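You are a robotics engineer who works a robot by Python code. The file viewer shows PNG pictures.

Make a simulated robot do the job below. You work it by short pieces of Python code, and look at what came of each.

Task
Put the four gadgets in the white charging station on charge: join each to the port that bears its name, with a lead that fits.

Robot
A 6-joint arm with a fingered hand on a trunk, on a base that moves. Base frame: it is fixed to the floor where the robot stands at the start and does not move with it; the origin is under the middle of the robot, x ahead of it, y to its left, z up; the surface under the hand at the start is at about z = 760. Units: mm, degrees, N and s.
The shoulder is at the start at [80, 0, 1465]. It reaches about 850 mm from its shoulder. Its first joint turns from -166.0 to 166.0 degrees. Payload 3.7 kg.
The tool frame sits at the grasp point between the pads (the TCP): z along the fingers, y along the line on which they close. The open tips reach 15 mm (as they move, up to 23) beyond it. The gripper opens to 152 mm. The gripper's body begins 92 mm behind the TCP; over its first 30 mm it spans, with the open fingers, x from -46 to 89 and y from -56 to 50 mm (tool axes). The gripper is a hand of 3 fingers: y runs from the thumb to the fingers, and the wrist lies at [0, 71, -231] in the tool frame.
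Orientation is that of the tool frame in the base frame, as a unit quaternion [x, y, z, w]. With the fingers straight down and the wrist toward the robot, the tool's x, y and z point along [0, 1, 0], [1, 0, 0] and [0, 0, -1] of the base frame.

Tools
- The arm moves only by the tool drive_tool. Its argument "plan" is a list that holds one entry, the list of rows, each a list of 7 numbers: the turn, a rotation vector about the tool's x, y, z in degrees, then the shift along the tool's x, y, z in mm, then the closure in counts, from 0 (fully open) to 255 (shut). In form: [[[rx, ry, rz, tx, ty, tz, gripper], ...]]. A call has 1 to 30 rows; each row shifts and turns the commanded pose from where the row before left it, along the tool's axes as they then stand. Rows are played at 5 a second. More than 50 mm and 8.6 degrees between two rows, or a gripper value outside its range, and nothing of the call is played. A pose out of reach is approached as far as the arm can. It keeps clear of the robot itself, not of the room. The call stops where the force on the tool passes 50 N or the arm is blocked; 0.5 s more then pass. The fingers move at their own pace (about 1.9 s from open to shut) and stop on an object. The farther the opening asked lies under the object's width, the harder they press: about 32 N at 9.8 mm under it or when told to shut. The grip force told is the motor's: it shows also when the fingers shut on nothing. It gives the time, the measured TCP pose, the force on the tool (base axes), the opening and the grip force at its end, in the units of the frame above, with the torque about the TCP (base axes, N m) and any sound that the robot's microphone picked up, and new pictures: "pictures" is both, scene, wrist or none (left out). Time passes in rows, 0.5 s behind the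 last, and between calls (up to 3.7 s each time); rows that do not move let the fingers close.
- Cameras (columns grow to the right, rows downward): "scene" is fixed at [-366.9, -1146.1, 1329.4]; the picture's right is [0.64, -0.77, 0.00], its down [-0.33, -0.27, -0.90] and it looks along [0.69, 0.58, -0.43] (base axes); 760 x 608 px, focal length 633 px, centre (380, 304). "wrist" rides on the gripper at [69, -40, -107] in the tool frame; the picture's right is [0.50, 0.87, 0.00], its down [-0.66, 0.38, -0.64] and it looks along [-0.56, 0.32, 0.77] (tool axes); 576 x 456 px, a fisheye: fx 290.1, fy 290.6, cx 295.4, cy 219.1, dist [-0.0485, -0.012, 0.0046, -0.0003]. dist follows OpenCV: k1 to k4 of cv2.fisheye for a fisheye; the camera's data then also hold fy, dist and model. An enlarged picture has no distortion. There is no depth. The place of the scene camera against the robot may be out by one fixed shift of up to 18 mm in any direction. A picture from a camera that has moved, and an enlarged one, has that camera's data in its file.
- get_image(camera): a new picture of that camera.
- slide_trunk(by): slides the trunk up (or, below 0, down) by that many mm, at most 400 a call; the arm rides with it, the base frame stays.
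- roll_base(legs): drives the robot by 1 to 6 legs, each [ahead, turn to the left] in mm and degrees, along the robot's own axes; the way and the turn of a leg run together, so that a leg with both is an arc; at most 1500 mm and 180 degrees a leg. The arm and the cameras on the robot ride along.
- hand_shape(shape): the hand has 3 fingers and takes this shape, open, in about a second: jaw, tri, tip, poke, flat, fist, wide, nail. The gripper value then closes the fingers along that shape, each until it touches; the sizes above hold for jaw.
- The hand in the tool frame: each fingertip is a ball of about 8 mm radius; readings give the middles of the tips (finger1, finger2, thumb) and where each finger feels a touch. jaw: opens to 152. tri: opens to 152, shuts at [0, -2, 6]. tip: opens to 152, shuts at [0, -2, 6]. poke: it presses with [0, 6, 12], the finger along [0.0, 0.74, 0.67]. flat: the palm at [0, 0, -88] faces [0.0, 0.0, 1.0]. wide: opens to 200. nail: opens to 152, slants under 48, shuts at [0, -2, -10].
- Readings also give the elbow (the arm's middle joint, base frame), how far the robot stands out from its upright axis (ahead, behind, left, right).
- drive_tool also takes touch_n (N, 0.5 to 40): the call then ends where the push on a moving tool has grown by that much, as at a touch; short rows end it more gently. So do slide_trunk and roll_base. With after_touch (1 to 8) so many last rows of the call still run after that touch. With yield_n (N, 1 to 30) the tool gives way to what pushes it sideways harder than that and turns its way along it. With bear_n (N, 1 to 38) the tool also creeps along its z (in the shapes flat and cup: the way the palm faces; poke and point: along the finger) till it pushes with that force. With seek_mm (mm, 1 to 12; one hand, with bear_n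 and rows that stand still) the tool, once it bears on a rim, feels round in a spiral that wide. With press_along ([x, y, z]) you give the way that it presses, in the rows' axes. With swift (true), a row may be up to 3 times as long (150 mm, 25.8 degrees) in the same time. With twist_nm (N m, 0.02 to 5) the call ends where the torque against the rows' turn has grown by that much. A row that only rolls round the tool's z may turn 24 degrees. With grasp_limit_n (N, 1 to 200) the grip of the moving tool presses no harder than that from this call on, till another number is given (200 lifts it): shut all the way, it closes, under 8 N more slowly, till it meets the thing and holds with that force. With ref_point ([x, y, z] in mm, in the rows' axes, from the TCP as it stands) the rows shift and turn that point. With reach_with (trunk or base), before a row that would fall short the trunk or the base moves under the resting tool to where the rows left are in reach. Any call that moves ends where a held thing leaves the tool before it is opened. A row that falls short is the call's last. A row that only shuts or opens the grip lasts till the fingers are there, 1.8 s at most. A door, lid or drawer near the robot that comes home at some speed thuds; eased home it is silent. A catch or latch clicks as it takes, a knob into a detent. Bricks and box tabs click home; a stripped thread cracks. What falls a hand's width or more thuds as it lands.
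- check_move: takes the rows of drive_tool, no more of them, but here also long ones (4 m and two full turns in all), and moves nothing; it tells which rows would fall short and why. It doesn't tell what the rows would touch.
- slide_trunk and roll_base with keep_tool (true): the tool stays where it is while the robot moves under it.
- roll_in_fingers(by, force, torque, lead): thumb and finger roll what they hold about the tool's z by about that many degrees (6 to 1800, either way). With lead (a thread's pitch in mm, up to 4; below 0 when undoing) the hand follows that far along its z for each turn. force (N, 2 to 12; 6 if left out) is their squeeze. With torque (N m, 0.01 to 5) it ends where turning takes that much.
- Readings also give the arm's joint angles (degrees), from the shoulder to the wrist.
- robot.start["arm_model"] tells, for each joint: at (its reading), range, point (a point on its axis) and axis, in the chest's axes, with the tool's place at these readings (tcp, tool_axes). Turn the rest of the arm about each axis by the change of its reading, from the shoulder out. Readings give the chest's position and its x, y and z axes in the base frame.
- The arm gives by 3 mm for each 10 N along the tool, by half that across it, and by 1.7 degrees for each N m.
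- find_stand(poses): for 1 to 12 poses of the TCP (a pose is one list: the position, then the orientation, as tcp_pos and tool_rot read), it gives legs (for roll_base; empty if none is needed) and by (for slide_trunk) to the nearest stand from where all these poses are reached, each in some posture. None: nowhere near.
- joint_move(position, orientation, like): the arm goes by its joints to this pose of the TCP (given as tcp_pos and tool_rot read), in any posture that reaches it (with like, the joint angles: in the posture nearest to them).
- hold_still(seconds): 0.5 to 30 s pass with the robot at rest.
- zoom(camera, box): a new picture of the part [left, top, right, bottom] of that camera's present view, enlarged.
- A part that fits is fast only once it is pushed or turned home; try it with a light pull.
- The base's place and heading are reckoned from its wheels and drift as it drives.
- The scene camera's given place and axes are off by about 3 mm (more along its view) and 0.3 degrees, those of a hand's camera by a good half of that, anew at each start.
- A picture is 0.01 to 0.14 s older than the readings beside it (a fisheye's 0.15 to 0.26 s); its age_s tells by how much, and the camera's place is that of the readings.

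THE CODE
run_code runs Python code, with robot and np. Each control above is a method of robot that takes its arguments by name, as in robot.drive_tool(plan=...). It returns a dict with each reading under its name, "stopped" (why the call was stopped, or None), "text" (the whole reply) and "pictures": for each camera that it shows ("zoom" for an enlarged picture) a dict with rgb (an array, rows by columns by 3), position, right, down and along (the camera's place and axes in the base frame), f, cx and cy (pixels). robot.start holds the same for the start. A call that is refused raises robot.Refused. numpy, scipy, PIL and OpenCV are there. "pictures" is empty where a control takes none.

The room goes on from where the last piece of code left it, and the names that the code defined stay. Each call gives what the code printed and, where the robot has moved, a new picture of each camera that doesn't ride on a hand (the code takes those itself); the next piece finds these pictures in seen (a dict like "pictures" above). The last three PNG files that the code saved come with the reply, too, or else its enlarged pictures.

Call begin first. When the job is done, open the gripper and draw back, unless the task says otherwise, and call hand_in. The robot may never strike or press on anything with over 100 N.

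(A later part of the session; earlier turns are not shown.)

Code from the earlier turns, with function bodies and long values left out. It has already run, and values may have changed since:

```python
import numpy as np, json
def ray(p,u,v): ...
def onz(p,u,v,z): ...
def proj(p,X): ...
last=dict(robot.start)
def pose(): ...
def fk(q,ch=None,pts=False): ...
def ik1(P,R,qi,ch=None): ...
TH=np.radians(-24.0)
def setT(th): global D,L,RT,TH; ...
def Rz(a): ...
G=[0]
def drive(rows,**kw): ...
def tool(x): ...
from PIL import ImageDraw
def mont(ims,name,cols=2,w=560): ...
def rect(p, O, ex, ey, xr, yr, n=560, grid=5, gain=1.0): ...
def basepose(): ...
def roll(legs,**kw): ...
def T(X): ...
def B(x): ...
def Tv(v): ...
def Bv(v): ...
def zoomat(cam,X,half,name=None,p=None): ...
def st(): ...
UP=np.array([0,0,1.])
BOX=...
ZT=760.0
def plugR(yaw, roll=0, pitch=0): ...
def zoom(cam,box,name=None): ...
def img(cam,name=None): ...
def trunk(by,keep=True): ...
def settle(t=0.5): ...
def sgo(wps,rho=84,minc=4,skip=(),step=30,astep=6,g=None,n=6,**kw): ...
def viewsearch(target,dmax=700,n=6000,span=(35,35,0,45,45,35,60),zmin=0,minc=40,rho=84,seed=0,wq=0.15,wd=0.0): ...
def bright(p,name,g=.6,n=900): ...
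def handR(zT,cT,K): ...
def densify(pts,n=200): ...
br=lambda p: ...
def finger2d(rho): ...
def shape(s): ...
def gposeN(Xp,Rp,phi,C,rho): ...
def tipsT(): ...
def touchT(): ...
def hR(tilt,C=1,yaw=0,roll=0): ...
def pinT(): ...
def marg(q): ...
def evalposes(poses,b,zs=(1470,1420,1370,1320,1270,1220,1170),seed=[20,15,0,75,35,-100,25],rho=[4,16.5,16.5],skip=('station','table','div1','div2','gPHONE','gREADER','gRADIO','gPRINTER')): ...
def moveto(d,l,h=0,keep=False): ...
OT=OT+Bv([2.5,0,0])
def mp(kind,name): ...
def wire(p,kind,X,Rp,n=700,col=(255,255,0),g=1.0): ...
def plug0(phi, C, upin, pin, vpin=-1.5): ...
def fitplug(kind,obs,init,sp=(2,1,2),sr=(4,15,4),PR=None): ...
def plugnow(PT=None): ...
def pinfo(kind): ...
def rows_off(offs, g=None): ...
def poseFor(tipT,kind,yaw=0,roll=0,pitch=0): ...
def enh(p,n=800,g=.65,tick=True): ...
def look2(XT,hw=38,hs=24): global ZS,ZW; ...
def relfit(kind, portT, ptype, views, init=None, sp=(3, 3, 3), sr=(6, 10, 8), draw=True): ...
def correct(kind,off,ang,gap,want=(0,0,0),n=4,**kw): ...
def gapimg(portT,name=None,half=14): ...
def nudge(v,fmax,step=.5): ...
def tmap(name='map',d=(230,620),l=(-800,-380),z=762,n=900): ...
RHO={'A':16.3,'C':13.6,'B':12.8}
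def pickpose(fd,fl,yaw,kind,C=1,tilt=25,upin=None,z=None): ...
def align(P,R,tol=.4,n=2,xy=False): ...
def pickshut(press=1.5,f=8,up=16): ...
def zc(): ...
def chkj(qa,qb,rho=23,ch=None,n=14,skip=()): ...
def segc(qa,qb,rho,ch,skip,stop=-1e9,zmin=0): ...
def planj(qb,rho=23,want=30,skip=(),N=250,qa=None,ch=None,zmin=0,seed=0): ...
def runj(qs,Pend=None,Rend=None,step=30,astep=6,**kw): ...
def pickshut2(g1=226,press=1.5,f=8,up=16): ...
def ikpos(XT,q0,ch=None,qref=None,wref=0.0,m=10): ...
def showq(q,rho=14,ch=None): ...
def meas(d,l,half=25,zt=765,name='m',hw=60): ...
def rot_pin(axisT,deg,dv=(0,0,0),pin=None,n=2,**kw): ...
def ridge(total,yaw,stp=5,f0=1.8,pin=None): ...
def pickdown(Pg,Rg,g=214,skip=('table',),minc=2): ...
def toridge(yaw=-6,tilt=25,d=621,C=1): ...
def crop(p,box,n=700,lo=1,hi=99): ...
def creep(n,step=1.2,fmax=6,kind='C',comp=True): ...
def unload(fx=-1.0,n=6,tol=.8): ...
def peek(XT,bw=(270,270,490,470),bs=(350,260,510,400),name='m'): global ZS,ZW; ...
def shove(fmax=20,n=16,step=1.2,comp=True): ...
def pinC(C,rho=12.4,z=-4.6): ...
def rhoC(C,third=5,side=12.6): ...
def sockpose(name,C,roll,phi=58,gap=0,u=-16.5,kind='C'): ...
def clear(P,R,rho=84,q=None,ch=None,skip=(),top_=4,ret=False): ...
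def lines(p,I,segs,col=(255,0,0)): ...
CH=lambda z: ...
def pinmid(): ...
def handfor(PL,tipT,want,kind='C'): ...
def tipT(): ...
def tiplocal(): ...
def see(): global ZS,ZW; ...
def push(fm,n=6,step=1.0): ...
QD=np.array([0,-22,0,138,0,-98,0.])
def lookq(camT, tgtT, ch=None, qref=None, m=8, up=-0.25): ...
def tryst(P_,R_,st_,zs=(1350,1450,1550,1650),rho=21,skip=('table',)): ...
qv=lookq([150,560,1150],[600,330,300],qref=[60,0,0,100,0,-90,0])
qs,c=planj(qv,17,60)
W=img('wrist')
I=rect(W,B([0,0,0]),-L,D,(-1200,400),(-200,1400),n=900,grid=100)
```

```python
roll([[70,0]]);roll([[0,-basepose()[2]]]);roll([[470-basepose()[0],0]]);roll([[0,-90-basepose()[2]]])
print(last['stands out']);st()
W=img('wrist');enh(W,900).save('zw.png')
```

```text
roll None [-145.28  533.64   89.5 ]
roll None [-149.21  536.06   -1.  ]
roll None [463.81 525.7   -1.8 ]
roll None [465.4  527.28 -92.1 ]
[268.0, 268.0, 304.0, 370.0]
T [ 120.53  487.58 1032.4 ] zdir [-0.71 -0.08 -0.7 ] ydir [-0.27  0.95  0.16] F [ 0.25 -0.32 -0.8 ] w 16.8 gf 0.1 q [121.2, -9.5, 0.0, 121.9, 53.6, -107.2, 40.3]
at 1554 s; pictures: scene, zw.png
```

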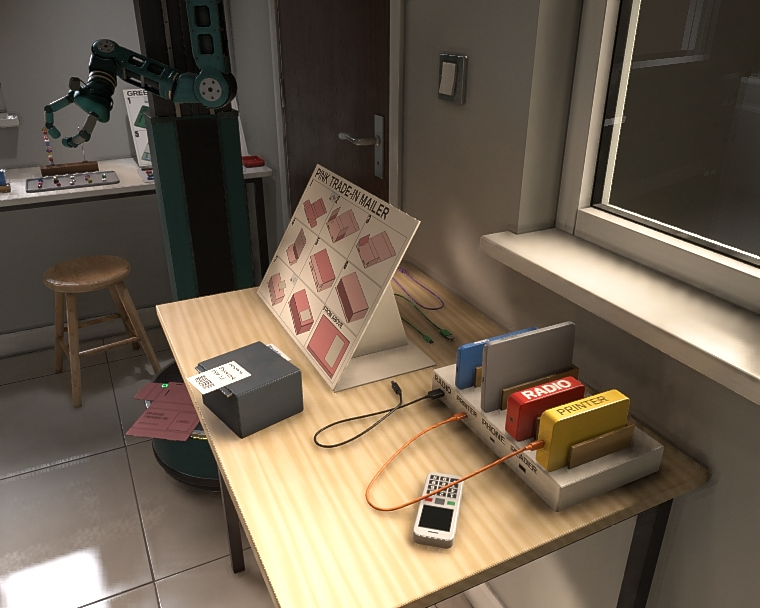

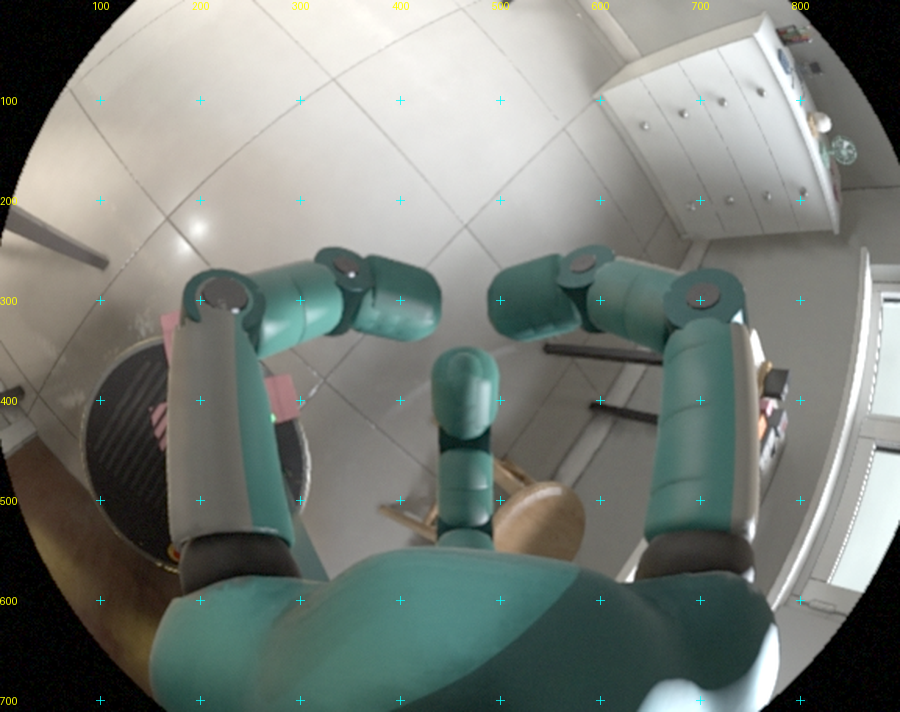

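```python
k=576/900
for n,uv in {'FL':(105,263),'BL':(22,391)}.items(): print(n,T(onz(W,uv[0]*k,uv[1]*k,0)))
I=rect(W,B([0,0,0]),-L,D,(-900,100),(-100,900),n=900,grid=100);I.save('m.png')
S=img('scene');print('tcp px',proj(S,last['tcp_pos']))
z=zoomat('scene',np.array(last['tcp_pos']),40);I=enh(z);dr=ImageDraw.Draw(I)
for t in last['fingertips']:
    u,v=proj(z,tool(t))*800/z['rgb'].shape[1];dr.ellipse([u-5,v-5,u+5,v+5],outline=(255,0,0))
I.save('zs.png')
```

```text
FL [280.58  54.25   0.  ]
BL [720.9   18.24   0.  ]
tcp px [ 48.92 144.52]
at 1554 s; pictures: m.png, zs.png
```

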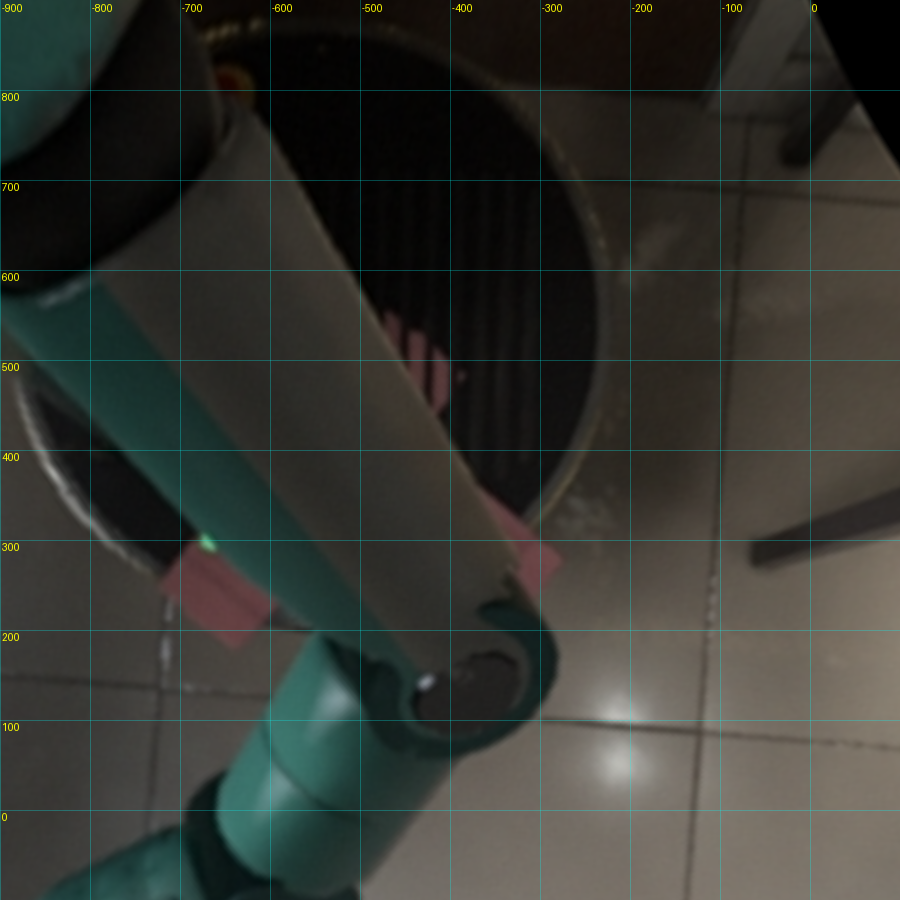

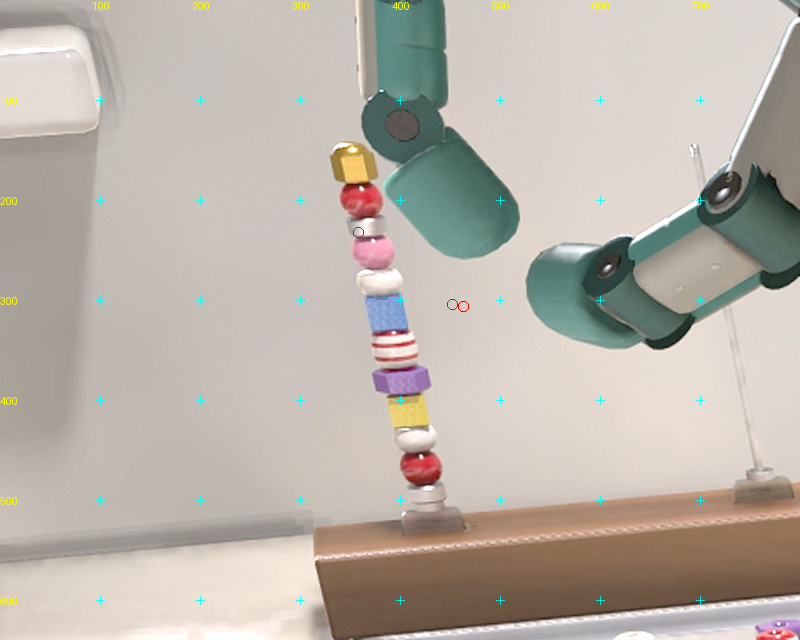

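```python
def reframe(th,t):
    # new T = Rz(th) @ old T + t
    global RT,OT,D,L,TH
    RT=RT@Rz(-th);OT=OT-RT@np.array([t[0],t[1],0.]);D=RT[:,0].copy();L=RT[:,1].copy();TH=np.arctan2(D[1],D[0]);print('base now',np.round(basepose(),1))
def rereg(obs,true,th=None):
    a=np.array(obs,float)[:,:2];b=np.array(true,float)[:,:2];am,bm=a.mean(0),b.mean(0)
    if th is None:
        A_,B_=a-am,b-bm;th=np.degrees(np.arctan2((A_[:,0]*B_[:,1]-A_[:,1]*B_[:,0]).sum(),(A_*B_).sum()))
    M=Rz(th)[:2,:2];t=bm-M@am;print('th',round(th,2),'res',(a@M.T+t-b).round(1).tolist());reframe(th,t)
rereg([(88,122),(690,75),(135,722),(281,54)],[(135,95),(735,95),(135,697),(332,40)])
z=zoomat('scene',np.array(last['tcp_pos']),40);I=enh(z);dr=ImageDraw.Draw(I)
for t in last['fingertips']:
    u,v=proj(z,tool(t))*800/z['rgb'].shape[1];dr.ellipse([u-5,v-5,u+5,v+5],outline=(255,0,0))
I.save('zs.png')
```

```text
th 4.4 res [[-1.3, -0.3], [2.5, -1.0], [-0.5, -0.4], [-0.7, 1.7]]
base now [478.9 527.7 -87.7]
at 1554 s; pictures: zs.png
```

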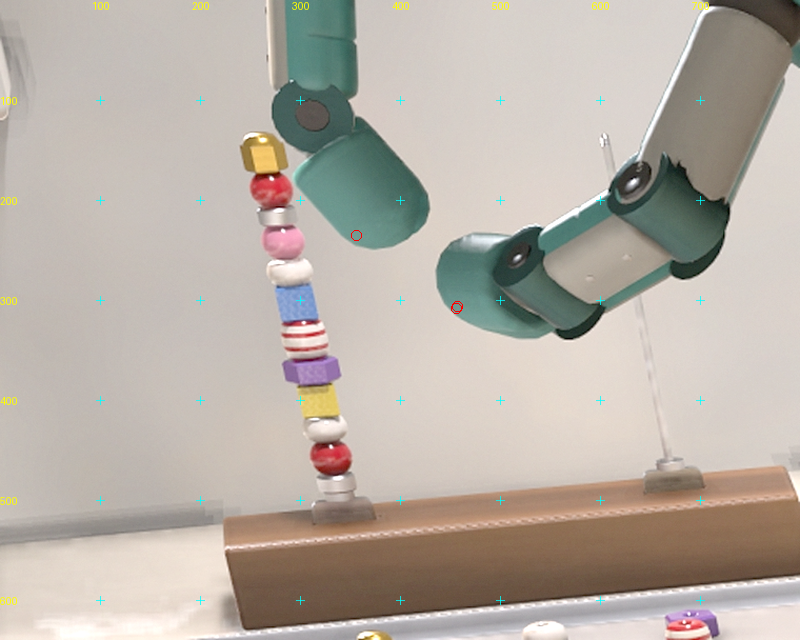

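```python
roll([[150,0]]);roll([[0,-110-basepose()[2]]]);roll([[45,0]])
qv=lookq([700,90,1130],[720,-80,760],qref=[-70,0,0,100,-40,-80,-100])
qv2=lookq([700,90,1130],[720,-80,760],qref=[-70,0,0,100,20,-80,90])
qv3=lookq([700,90,1130],[720,-80,760],qref=[-70,0,0,100,0,-80,0])
```

```text
roll None [480.97 371.43 -87.9 ]
roll None [ 481.36  373.23 -110.4 ]
roll None [ 469.16  329.35 -110.2 ]
[-111.    6.    0.   88.  -81.  -94. -115.] cam [ 700.   90. 1130.] aim err 0.0 tip [ 724.   51. 1005.] (-32.7, 'handle', 'fore')
[-59. -26.   0. 126.  45. -62.  68.] cam [ 700.   90. 1130.] aim err 0.0 tip [ 685.   46. 1005.] (39.7, 'sign', 'f2.1.1.0')
[ -48.  -10.    0.  123.   46. -107.   51.] cam [ 700.   90. 1129.] aim err 0.0 tip [ 682.   33. 1010.] (-5.6, 'sign', 'f2.1.1.0')
at 1559 s; pictures: scene
```

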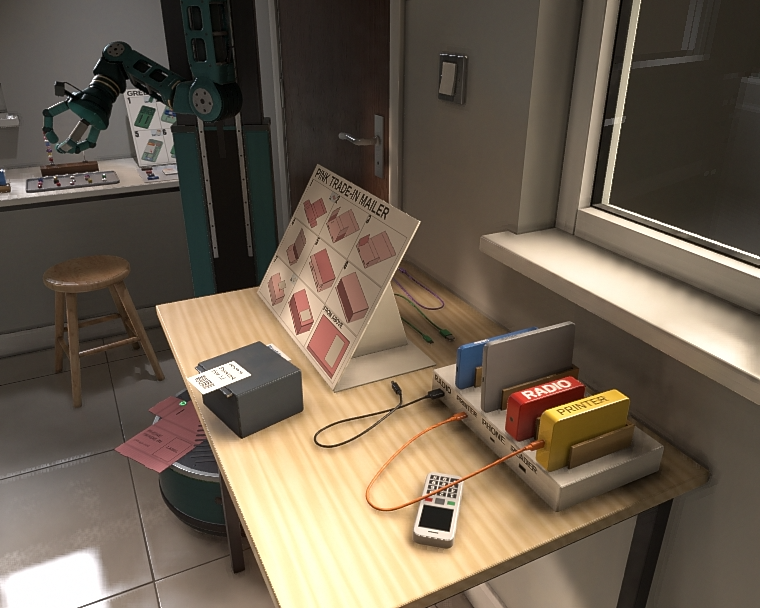

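```python
qv2=lookq([705,110,1170],[720,-80,760],qref=[-70,0,0,100,20,-80,90])
qs,c=planj(qv2,17,60,N=300)
```

```text
[-65. -26.   0. 136.  38. -67.  79.] cam [ 705.  110. 1170.] aim err 0.0 tip [ 688.   65. 1046.] (52.4, 'sign', 'f2.1.0.3')
plan clear 52.4 [array([-48., -20.,   0., 140.,  61., -81.,  56.]), array([-65., -26.,   0., 136.,  38., -67.,  79.])] [array([ 715.08,   34.22, 1139.47]), array([ 687.58,   64.81, 1045.65])]
at 1559 s; pictures: none, as the robot has not moved
```

```python
runj(qs);settle();st()
W=img('wrist');W2=W;enh(W,1000).save('zw.png')
I=rect(W,B([0,0,762]),-L,D,(-120,380),(400,860),n=1000,grid=50);I.save('m.png')
```

```text
T [ 687.98   70.12 1048.2 ] zdir [ 0.42 -0.56 -0.71] ydir [-0.8  -0.6   0.01] F [ 0.2  -0.58 -0.5 ] w 16.7 gf 0.1 q [-64.0, -26.5, 0.0, 136.0, 38.2, -67.2, 78.2]
at 1570 s; pictures: scene, zw.png, m.png
```

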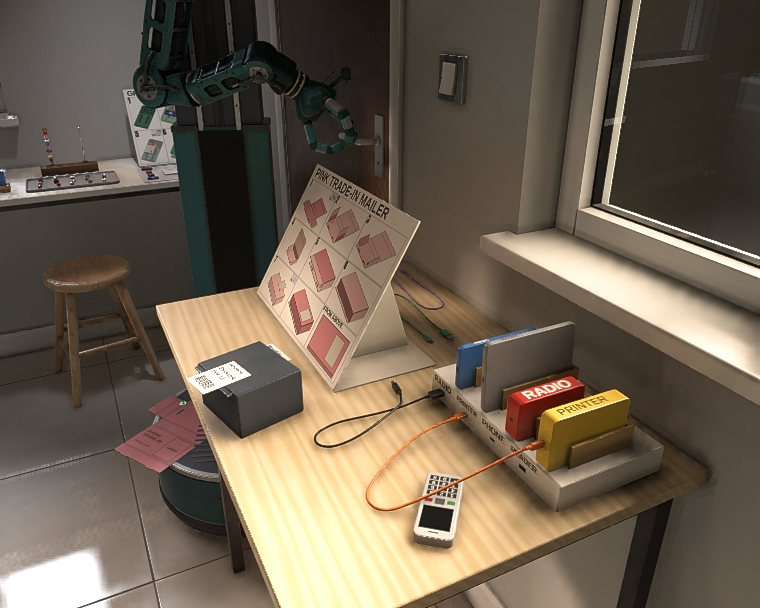

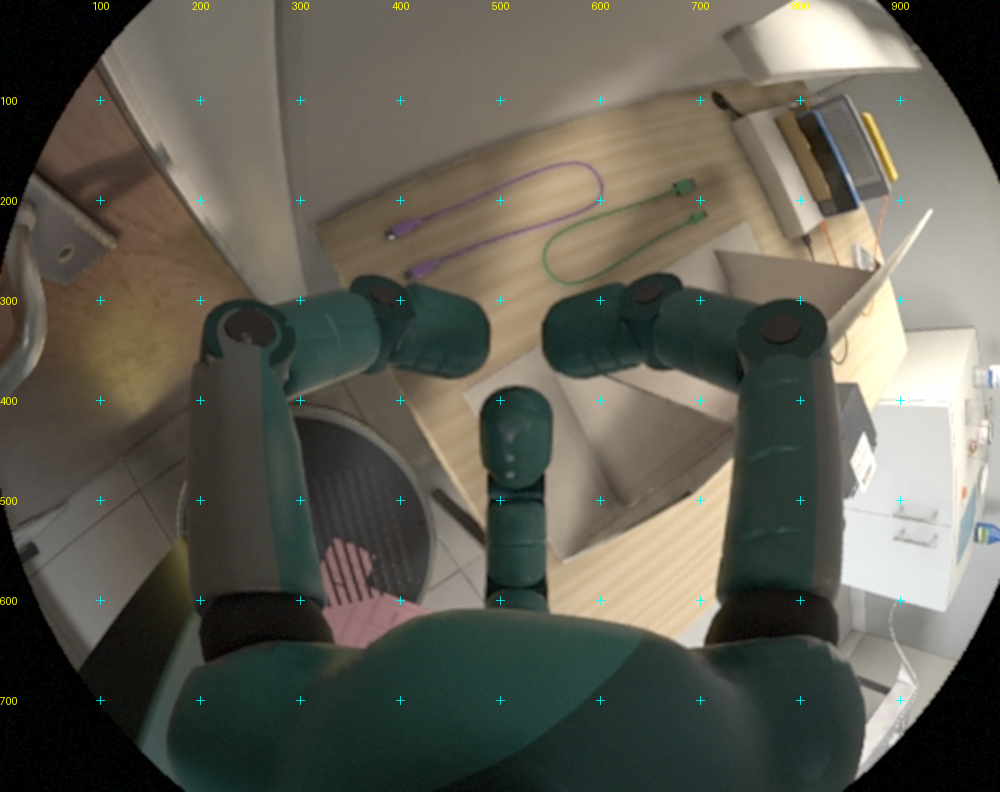

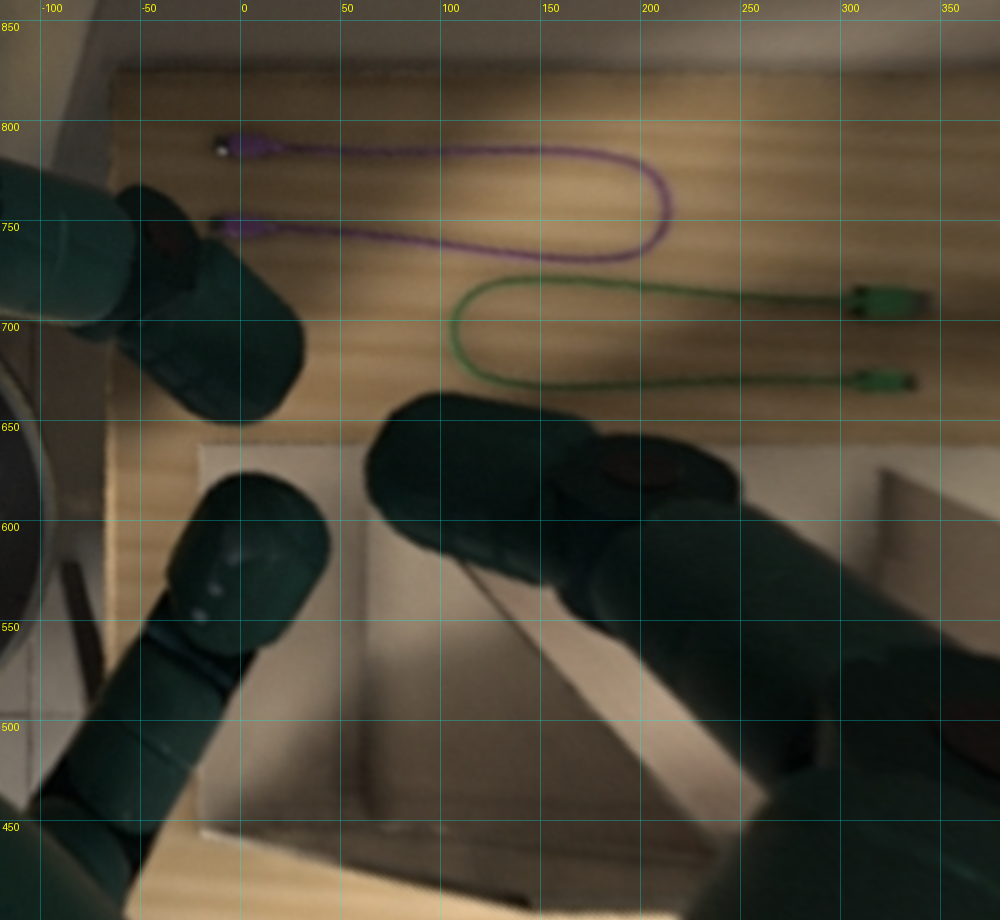

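```python
reframe(0,[-2,10])
BOX['gusset']=([470,-320,761.],[628,-45,800]);BOX['gusset2']=([500,-320,800],[620,-45,860]);BOX['gusset3']=([530,-320,860],[605,-45,930])
bp=basepose();out=[]
for C in (1,2,3):
  for dy in (-20,0,20):
    for tilt in (20,):
      for rl in (0,6,-6):
        P_,R_=gposeN(B([743,-30,ZT+2.5]),plugR(-90+dy,rl),tilt,C,10)
        c0=clear(P_,R_,19,skip=('table',))[0]
        if c0[0]<5: continue
        for r in tryst(P_,R_,bp,zs=(1350,1450),rho=19)[:2]: out.append((min(c0[0],r[0][0]),C,dy,tilt,rl,c0,r))
out.sort(key=lambda r:-r[0])
for r in out[:12]: print(r)
```

```text
base now [ 467.2  339.5 -110.2]
(28.6, 3, 20, 20, 6, (28.6, 'gusset2', 'cam'), ((28.6, 'gusset2', 'cam'), 1350, array([-74.,  -0.,   0.,  85., 134.,  38.,  62.]), 17))
(28.6, 3, 20, 20, 6, (28.6, 'gusset2', 'cam'), ((28.6, 'gusset2', 'cam'), 1350, array([ -74.,   -0.,    0.,   85.,  -46.,  -38., -118.]), 54))
(27.6, 3, 20, 20, 0, (27.6, 'wall', 'f2.1.1.0'), ((41.7, 'gusset2', 'cam'), 1350, array([ -78.,    2.,    0.,   83.,  -50.,  -43., -118.]), 54))
(27.6, 3, 20, 20, 0, (27.6, 'wall', 'f2.1.1.0'), ((41.7, 'gusset2', 'cam'), 1450, array([-78.,  11.,   0.,  46.,  96.,  32., 104.]), 23))
(26.1, 2, 20, 20, 6, (26.1, 'wall', 'neck'), ((28.7, 'sign', 'fore'), 1350, array([ -73.,   19.,    0.,   68.,  -22., -105.,  -23.]), 10))
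(22.2, 3, 20, 20, -6, (22.2, 'wall', 'palm'), ((52.8, 'door', 'fore'), 1350, array([ -80.,    4.,    0.,   80.,  -54.,  -48., -119.]), 53))
(22.2, 3, 20, 20, -6, (22.2, 'wall', 'palm'), ((52.9, 'door', 'fore'), 1450, array([-80.,  15.,   0.,  41.,  95.,  37., 102.]), 18))
(15.2, 3, 0, 20, 6, (15.2, 'wall', 'f2.1.1.0'), ((21.4, 'gusset2', 'cam'), 1350, array([-81.,   5.,   0.,  79., -59., -59., -95.]), 56))
(15.2, 3, 0, 20, 6, (15.2, 'wall', 'f2.1.1.0'), ((21.4, 'gusset2', 'cam'), 1450, array([-81.,  17.,   0.,  37., -80., -48., -60.]), 35))
(11.5, 3, 0, 20, 0, (11.5, 'wall', 'f2.1.1.0'), ((24.0, 'door', 'fore'), 1450, array([-83.,  23.,   0.,  27., -81., -51., -60.]), 25))
(11.5, 3, 0, 20, 0, (11.5, 'wall', 'f2.1.1.0'), ((23.9, 'door', 'fore'), 1350, array([-83.,   8.,   0.,  75., -60., -63., -98.]), 52))
(11.0, 2, 0, 20, 6, (11.0, 'wall', 'neck'), ((30.7, 'sign', 'fore'), 1350, array([ -73.,   23.,    0.,   62.,  -15., -109.,   -3.]), 6))
at 1570 s; pictures: none, as the robot has not moved
```

```python
Pg,Rg=gposeN(B([743,-30,ZT+2.5]),plugR(-78),20,3,10)
qh,e=ik1(Pg+UP*200,Rg,np.array([-80,3,0,81,-54,-48,-112.]));print(qh,e,clear(Pg+UP*200,Rg,19,qh),last['chest position'][2])
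qs,c=planj(qh,19,40,N=400)
for q in qs: showq(q,19)
```

```text
[ -80.16    3.33    0.     96.81  -47.22  -61.06 -123.46] 3.8083998216801307e-13 [(20.6, 'wall', 'f2.1.1.0'), (52.8, 'door', 'fore'), (62.9, 'handle', 'fore'), (70.5, 'switch', 'palm')] 1479.5
plan clear 20.4 [array([-71., -20.,   0., 106.,   9., -78., -29.]), array([ -80.,    3.,    0.,   97.,  -47.,  -61., -123.])] [array([711.6 , 138.34, 896.02]), array([744.3 , -36.13, 959.89])]
[-71. -20.   0. 106.   9. -78. -29.] T [712. 138. 896.] z [ 0.78 -0.12 -0.62] c1 [0.47 0.76 0.45] [(53.7, 'handle', 'f1.1.1.0')]
[ -80.    3.    0.   97.  -47.  -61. -123.] T [744. -36. 960.] z [ 0.07 -0.33 -0.94] c1 [-0.94  0.28 -0.17] [(20.6, 'wall', 'f2.1.1.0')]
at 1570 s; pictures: none, as the robot has not moved
```

```python
Ph=Pg+UP*190+Bv([-35,60,0])
qh,e=ik1(Ph,Rg,qh);print(qh,e,clear(Ph,Rg,19,qh))
qs,c=planj(qh,19,45,N=400)
q0_=np.array(last['joint angles'])
for q in qs:
    for s in (.25,.5,.75,1): showq(q0_+(q-q0_)*s,19)
    q0_=q
```

```text
[ -87.73   -6.44    0.    105.36  -51.37  -65.93 -116.98] 4.948819693211156e-13 [(39.5, 'sign', 'cam'), (41.2, 'handle', 'fore'), (55.6, 'wall', 'f2.1.1.0'), (56.2, 'door', 'f2.1.1.0')]
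plan clear 39.5 [array([-80., -13.,   0., 132., -44., -68., -98.]), array([ -88.,   -6.,    0.,  105.,  -51.,  -66., -117.])] [array([ 718.37,   12.89, 1078.63]), array([709.3 ,  23.87, 949.89])]
[-68. -23.   0. 135.  18. -67.  34.] T [ 713.   21. 1105.] z [ 0.57 -0.78 -0.25] c1 [0.42 0.01 0.91] [(50.7, 'handle', 'cam')]
[-72. -20.   0. 134.  -3. -67. -10.] T [ 754.   28. 1135.] z [ 0.83 -0.55 -0.07] c1 [0.53 0.77 0.34] [(48.0, 'wall', 'f1.0.1.0')]
[-76. -17.   0. 133. -24. -68. -54.] T [ 765.   41. 1109.] z [ 0.88 -0.29 -0.36] c1 [ 0.11  0.89 -0.45] [(45.8, 'wall', 'f2.0.1.0')]
[-80. -13.   0. 132. -44. -68. -98.] T [ 718.   13. 1079.] z [ 0.53 -0.38 -0.76] c1 [-0.57  0.5  -0.65] [(64.1, 'wall', 'f2.1.1.0')]
[ -82.  -12.    0.  125.  -46.  -67. -103.] T [ 720.   15. 1042.] z [ 0.43 -0.35 -0.83] c1 [-0.69  0.46 -0.55] [(52.0, 'sign', 'f1.1.1.0')]
[ -84.  -10.    0.  119.  -48.  -67. -107.] T [ 719.   17. 1008.] z [ 0.31 -0.34 -0.89] c1 [-0.8   0.41 -0.44] [(45.1, 'sign', 'f1.1.1.0')]
[ -86.   -8.    0.  112.  -50.  -66. -112.] T [715.  21. 977.] z [ 0.19 -0.33 -0.92] c1 [-0.88  0.35 -0.31] [(44.7, 'sign', 'cam')]
[ -88.   -6.    0.  105.  -51.  -66. -117.] T [709.  24. 950.] z [ 0.07 -0.33 -0.94] c1 [-0.94  0.28 -0.17] [(39.5, 'sign', 'cam')]
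at 1570 s; pictures: none, as the robot has not moved
```

```python
runj(qs,Ph,Rg);settle();st()
trunk(-125,keep=True);settle()
sgo([(Pg+UP*110+Bv([-12,15,0]),Rg),(Pg+UP*45+Bv([-5,0,0]),Rg)],rho=19,step=15,touch_n=5);settle();st()
z=meas(750,-20,half=50,zt=762.5,hw=90)
```

```text
T [710.12  22.24 948.4 ] zdir [ 0.07 -0.34 -0.94] ydir [-0.2   0.92 -0.34] F [-1.21 -0.08 -0.8 ] w 16.7 gf 0.1 q [-87.6, -6.1, 0.0, 104.8, -51.6, -65.6, -117.0]
trunk None 1353.8
worst ((25.6, 'wall', 'f2.1.1.0'), array([739.3 , -36.13, 804.89])) ikerr 0.0 q [ -79.51    2.8     0.     91.07  -49.73  -56.42 -118.47]
T [738.83 -36.13 804.7 ] zdir [ 0.08 -0.33 -0.94] ydir [-0.2   0.92 -0.34] F [0.34 0.41 0.1 ] w 16.7 gf 0.2 q [-79.4, 2.7, 0.0, 91.3, -49.3, -56.4, -118.7]
at 1592 s; pictures: scene, m.png
```

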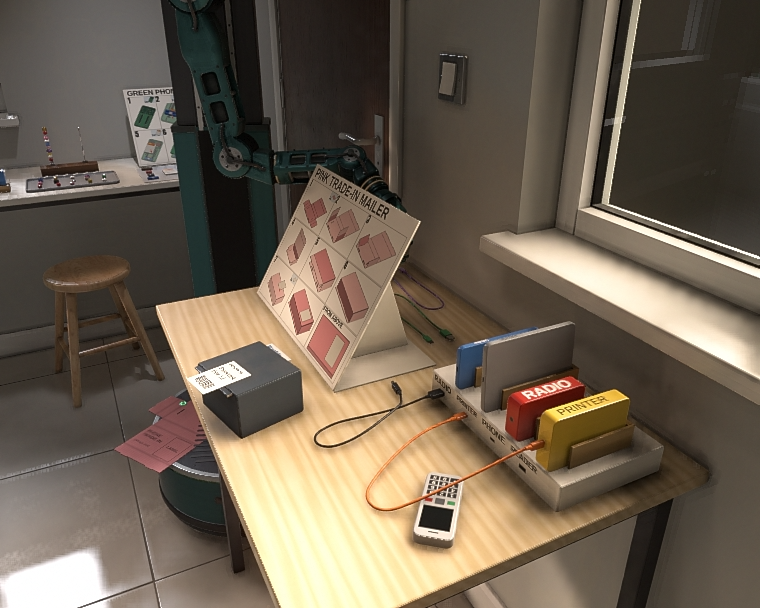

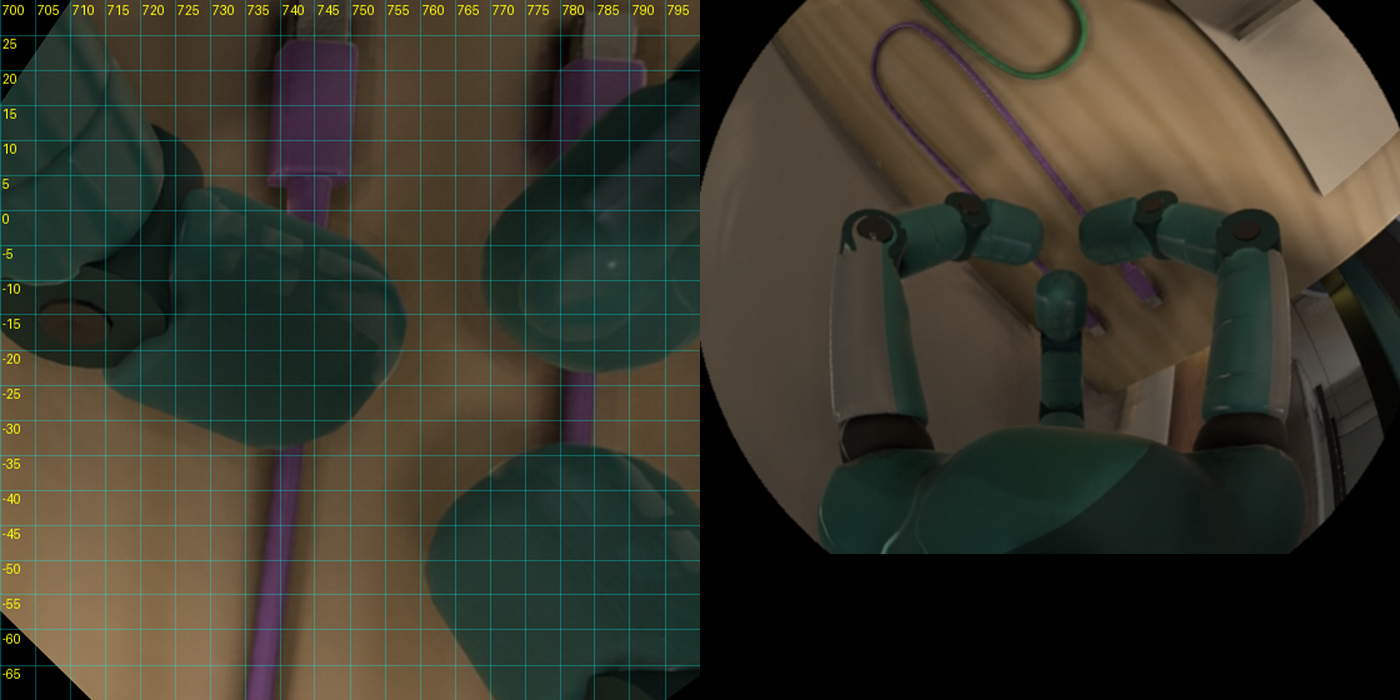

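```python
Pg,Rg=gposeN(B([741,-36,ZT+2.5]),plugR(-85),20,3,10);print(clear(Pg,Rg,19,skip=('table',)))
z1=pickdown(Pg,Rg,g=220)
r=pickshut2(g1=236,up=12,f=6)
mont([enh(z1),enh(zoomat('wrist',tool([0,0,-5]),90))],'m',w=700)
```

```text
[(17.0, 'wall', 'f2.1.1.0'), (33.9, 'gusset2', 'cam'), (42.9, 'foot', 'f1.1.1.0'), (45.0, 'gusset3', 'cam')]
worst ((15.9, 'wall', 'f2.1.1.0'), array([741.55, -42.25, 773.89])) ikerr 0.0 q [ -80.73    6.83    0.     79.28  -56.88  -58.38 -105.24]
STOP: stopped in row 8: the force on the tool changed by as much as was asked; the commanded pose now lies on the row's line, as far along as the tool got []
T [742.14 -43.09 760.6 ] F [-0.01 -0.48  1.14] w 20.1 gf 0.0 tips [[15.9, 8.8, -9.4], [-15.9, 9.2, -10.4], [0.1, -19.1, -9.9]] touch [[16.2, 14.9, -2.2], None, None]
err [ 0.59 -0.85  0.71]
STOP: stopped in row 3: the force on the tool changed by as much as was asked; the commanded pose now lies on the row's line, as far along as the tool got []
T [742.7 -43.7 762.9] F [0.23 0.28 1.04] w 11.3 gf 0.0 tips [[11.9, 6.9, -10.0], [-12.2, 6.6, -10.5], [-0.2, -13.9, -10.0]] touch [[11.8, 13.5, -2.1], None, None]
T [742.81 -43.07 763.4 ] F [0.03 2.45 5.72] w 0.0 gf 4.8 tips [[7.2, 3.9, -8.4], [-6.6, 3.5, -8.5], [0.4, -4.9, -8.5]] touch None
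T [740.98 -43.27 773.  ] F [-0.1   0.13 -0.05] w 0.0 gf 5.7 tips [[7.2, 3.9, -8.4], [-6.6, 3.5, -8.5], [0.4, -4.9, -8.5]] touch None
at 1607 s; pictures: scene, m.png
```

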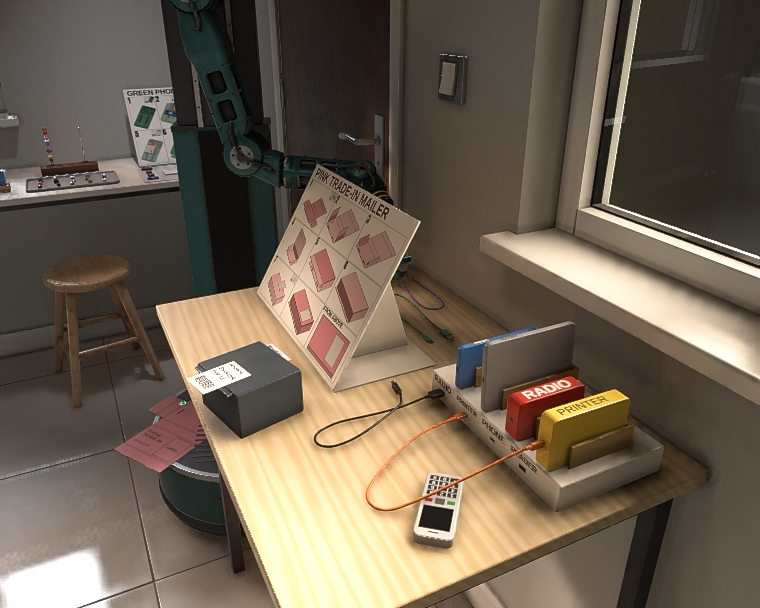

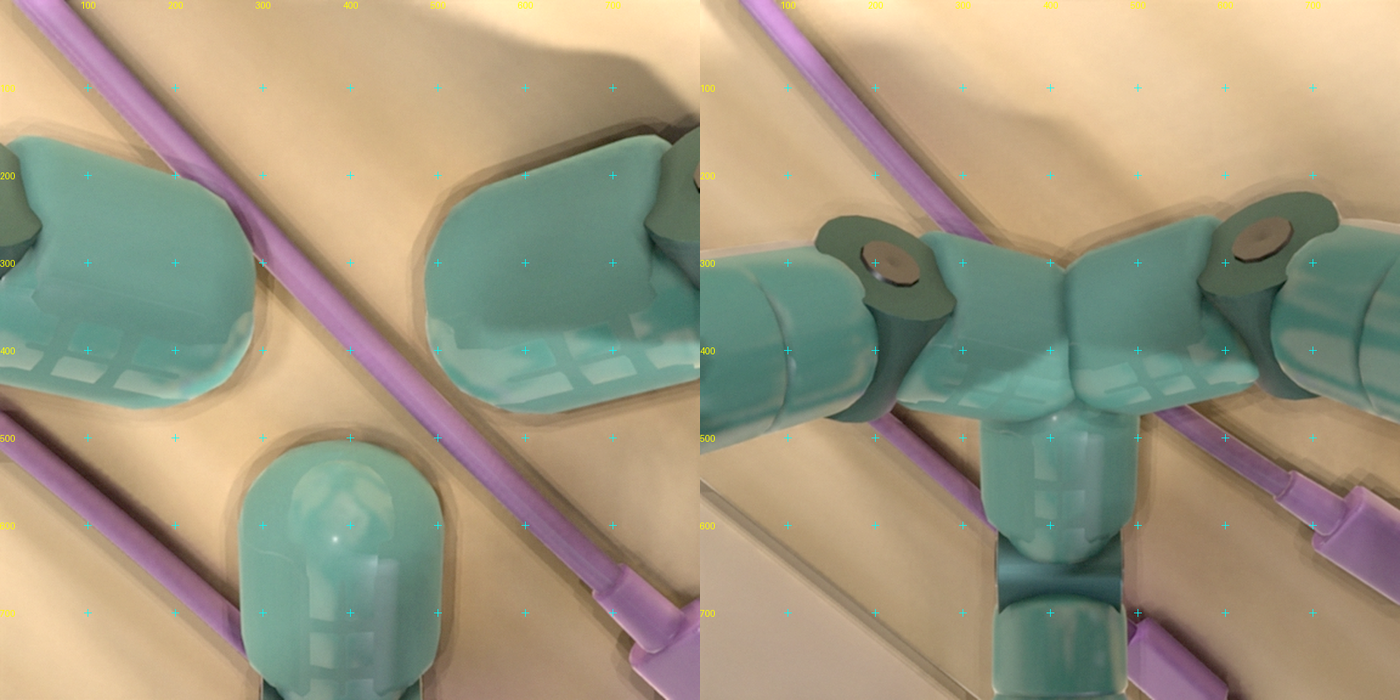

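```python
G[0]=220;drive([[0,0,0,0,0,0,220]]*2)
Pg,Rg=gposeN(B([745,20,ZT+2.5]),plugR(-85),20,3,RHO['C']);print(RHO,clear(Pg,Rg,19,skip=('table',)))
sgo([(pose()[0]+UP*10,Rg),(Pg+UP*22,Rg)],rho=19,step=8);settle()
z=meas(760,15,half=35,zt=765,hw=90)
```

```text
{'A': 16.3, 'C': 13.6, 'B': 12.8} [(12.9, 'wall', 'f2.1.1.0'), (33.0, 'door', 'f2.1.1.0'), (46.9, 'handle', 'neck'), (47.0, 'foot', 'f1.1.1.0')]
worst ((2.7, 'handle', 'fore'), array([745.69,  12.07, 782.5 ])) ikerr 0.0 q [ -89.94    3.06    0.     85.79  -57.83  -67.61 -102.26]
Traceback (most recent call last):
  File "code284", line 3, in <module>
    sgo([(pose()[0]+UP*10,Rg),(Pg+UP*22,Rg)],rho=19,step=8);settle()
    ~~~^^^^^^^^^^^^^^^^^^^^^^^^^^^^^^^^^^^^^^^^^^^^^^^^^^^^
  File "code58", line 4, in sgo
    if c<minc or e>2: raise RuntimeError('path not ok')
                      ^^^^^^^^^^^^^^^^^^^^^^^^^^^^^^^^^
RuntimeError: path not ok
at 1608 s; pictures: scene
```

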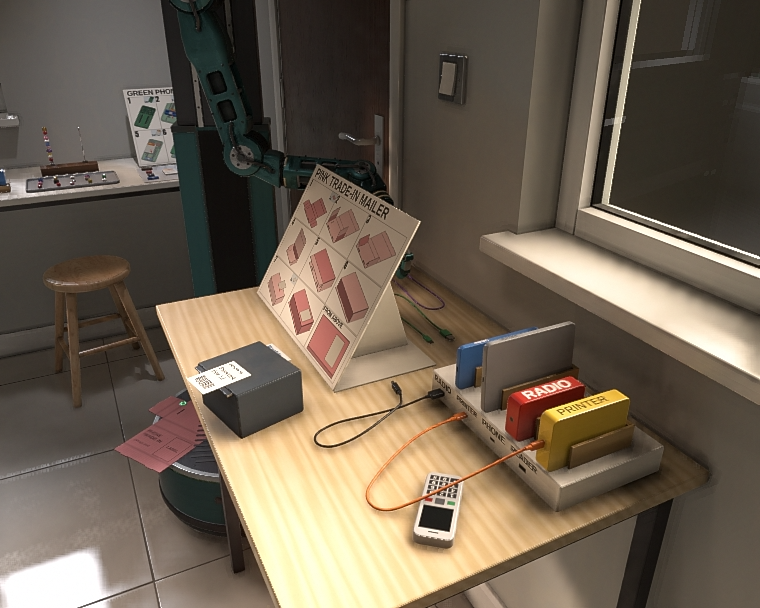

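```python
S=img('scene')
def ond(p,u,v,d):
    o,r=ray(p,u,v);o,r=T(o),Tv(r);return o+r*(d-o[0])/r[0]
z=zoom('scene',[320,100,410,172]);enh(z).save('zs.png')
print(ond(S,378,115,822),ond(S,378,180,822),ond(S,338,136,770),ond(S,360,141,770))
k=576/1000
print(ond(W2,68,252*1,822) if 0 else '',ond(W2,67*k,253*k,820),ond(W2,25*k,215*k,770),ond(W2,35*k,350*k,770))
q=np.array(last['joint angles']);print(T(fk(q,pts=True)[2][4]))
q,e=ik1(Pg,Rg,q);print(T(fk(q,pts=True)[2][4]),T(fk(q,pts=True)[2][2]))
```

```text
[ 822.    180.66 1090.95] [822.   181.12 935.85] [ 770.    299.42 1027.13] [ 770.    172.09 1036.7 ]
 [820.   211.59 974.21] [ 770.    171.81 1090.51] [ 770.    217.99 1023.26]
[727.39 101.43 965.12]
[733.09 156.84 953.01] [ 492.66  246.02 1016.18]
at 1608 s; pictures: zs.png
```

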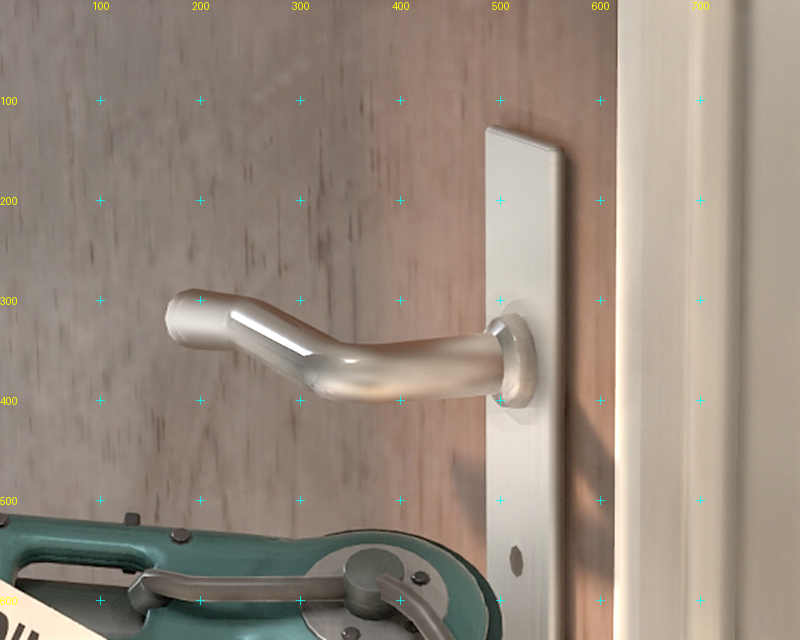

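```python
BOX['handle']=([752,168,1015],[820,330,1070])
Pg,Rg=gposeN(B([745,20,ZT+2.5]),plugR(-80),20,3,RHO['C'])
sgo([(pose()[0]+UP*6,Rg),(Pg+UP*20,Rg)],rho=19,step=8,touch_n=4);settle()
z=meas(760,15,half=35,zt=765,hw=90)
```

```text
worst ((5.6, 'handle', 'fore'), array([746.38,  12.16, 780.5 ])) ikerr 0.0 q [ -88.88    1.29    0.     87.44  -56.47  -62.46 -105.78]
at 1612 s; pictures: scene, m.png
```

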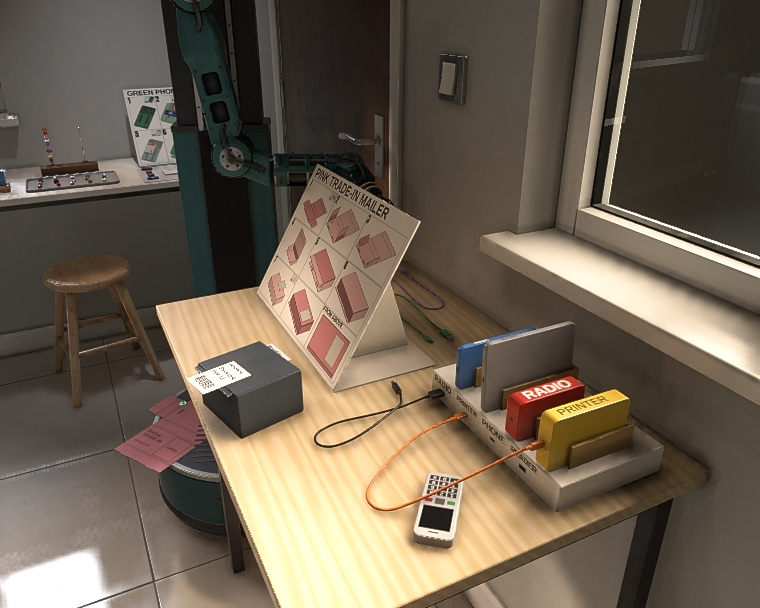

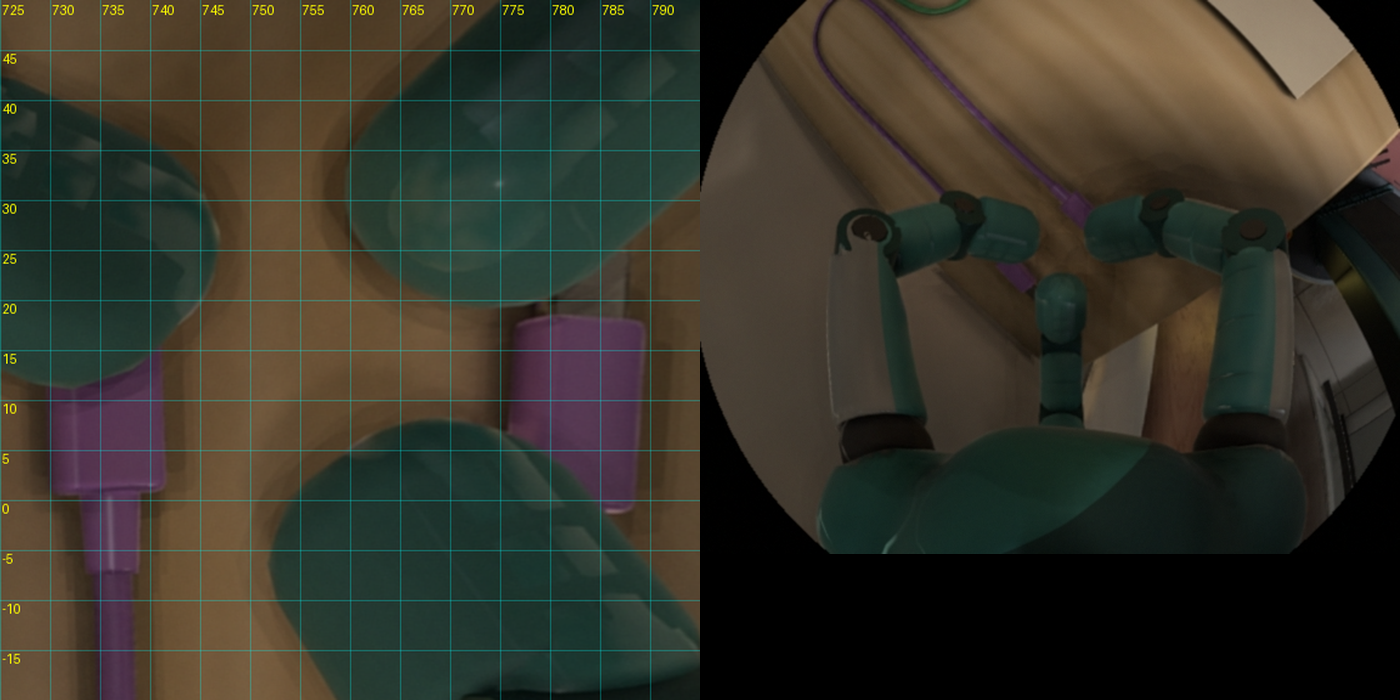

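```python
Pg,Rg=gposeN(B([735.8,13.5,ZT+2.5]),plugR(-83),20,3,RHO['C'])
z1=pickdown(Pg,Rg,g=216)
r=pickshut2(g1=226,up=12,f=8)
mont([enh(z1),enh(zoomat('wrist',tool([0,0,-5]),90))],'m',w=700)
```

```text
worst ((6.4, 'handle', 'fore'), array([745.65,  11.36, 779.25])) ikerr 0.0 q [ -87.77    1.49    0.     85.89  -57.51  -63.31 -103.35]
STOP: stopped in row 8: the force on the tool changed by as much as was asked; the commanded pose now lies on the row's line, as far along as the tool got []
T [737.16   4.8  763.1 ] F [-0.27 -0.08  0.35] w 22.4 gf 0.1 tips [[17.2, 9.9, -9.9], [-17.8, 9.8, -10.3], [0.5, -19.7, -10.1]] touch [[16.8, 16.5, -2.3], None, None]
err [ 0.39 -0.79  2.6 ]
STOP: stopped in row 4: the force on the tool changed by as much as was asked; the commanded pose now lies on the row's line, as far along as the tool got []
T [737.17   5.83 762.7 ] F [ 0.24 -0.23  0.39] w 17.5 gf 0.1 tips [[14.2, 8.1, -10.0], [-13.9, 8.0, -10.4], [0.4, -17.0, -9.5]] touch [None, [-14.3, 14.7, -2.3], None]
T [736.94   6.05 762.3 ] F [-0.04 -0.58  2.85] w 6.8 gf 5.3 tips [[10.7, 6.9, -10.4], [-10.4, 6.4, -10.4], [-0.2, -9.9, -10.0]] touch [[6.0, 8.4, -4.3], [-5.2, 8.9, -3.6], [-0.4, -3.5, -3.3]]
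T [736.57   6.53 773.1 ] F [ 0.12 -0.35 -0.31] w 5.6 gf 8.3 tips [[11.9, 5.8, -9.8], [-10.4, 6.4, -10.4], [-0.2, -9.2, -9.6]] touch [[4.9, 6.9, -4.1], [-3.9, 7.9, -3.9], [-0.5, -3.7, -2.4]]
at 1625 s; pictures: scene, m.png
```

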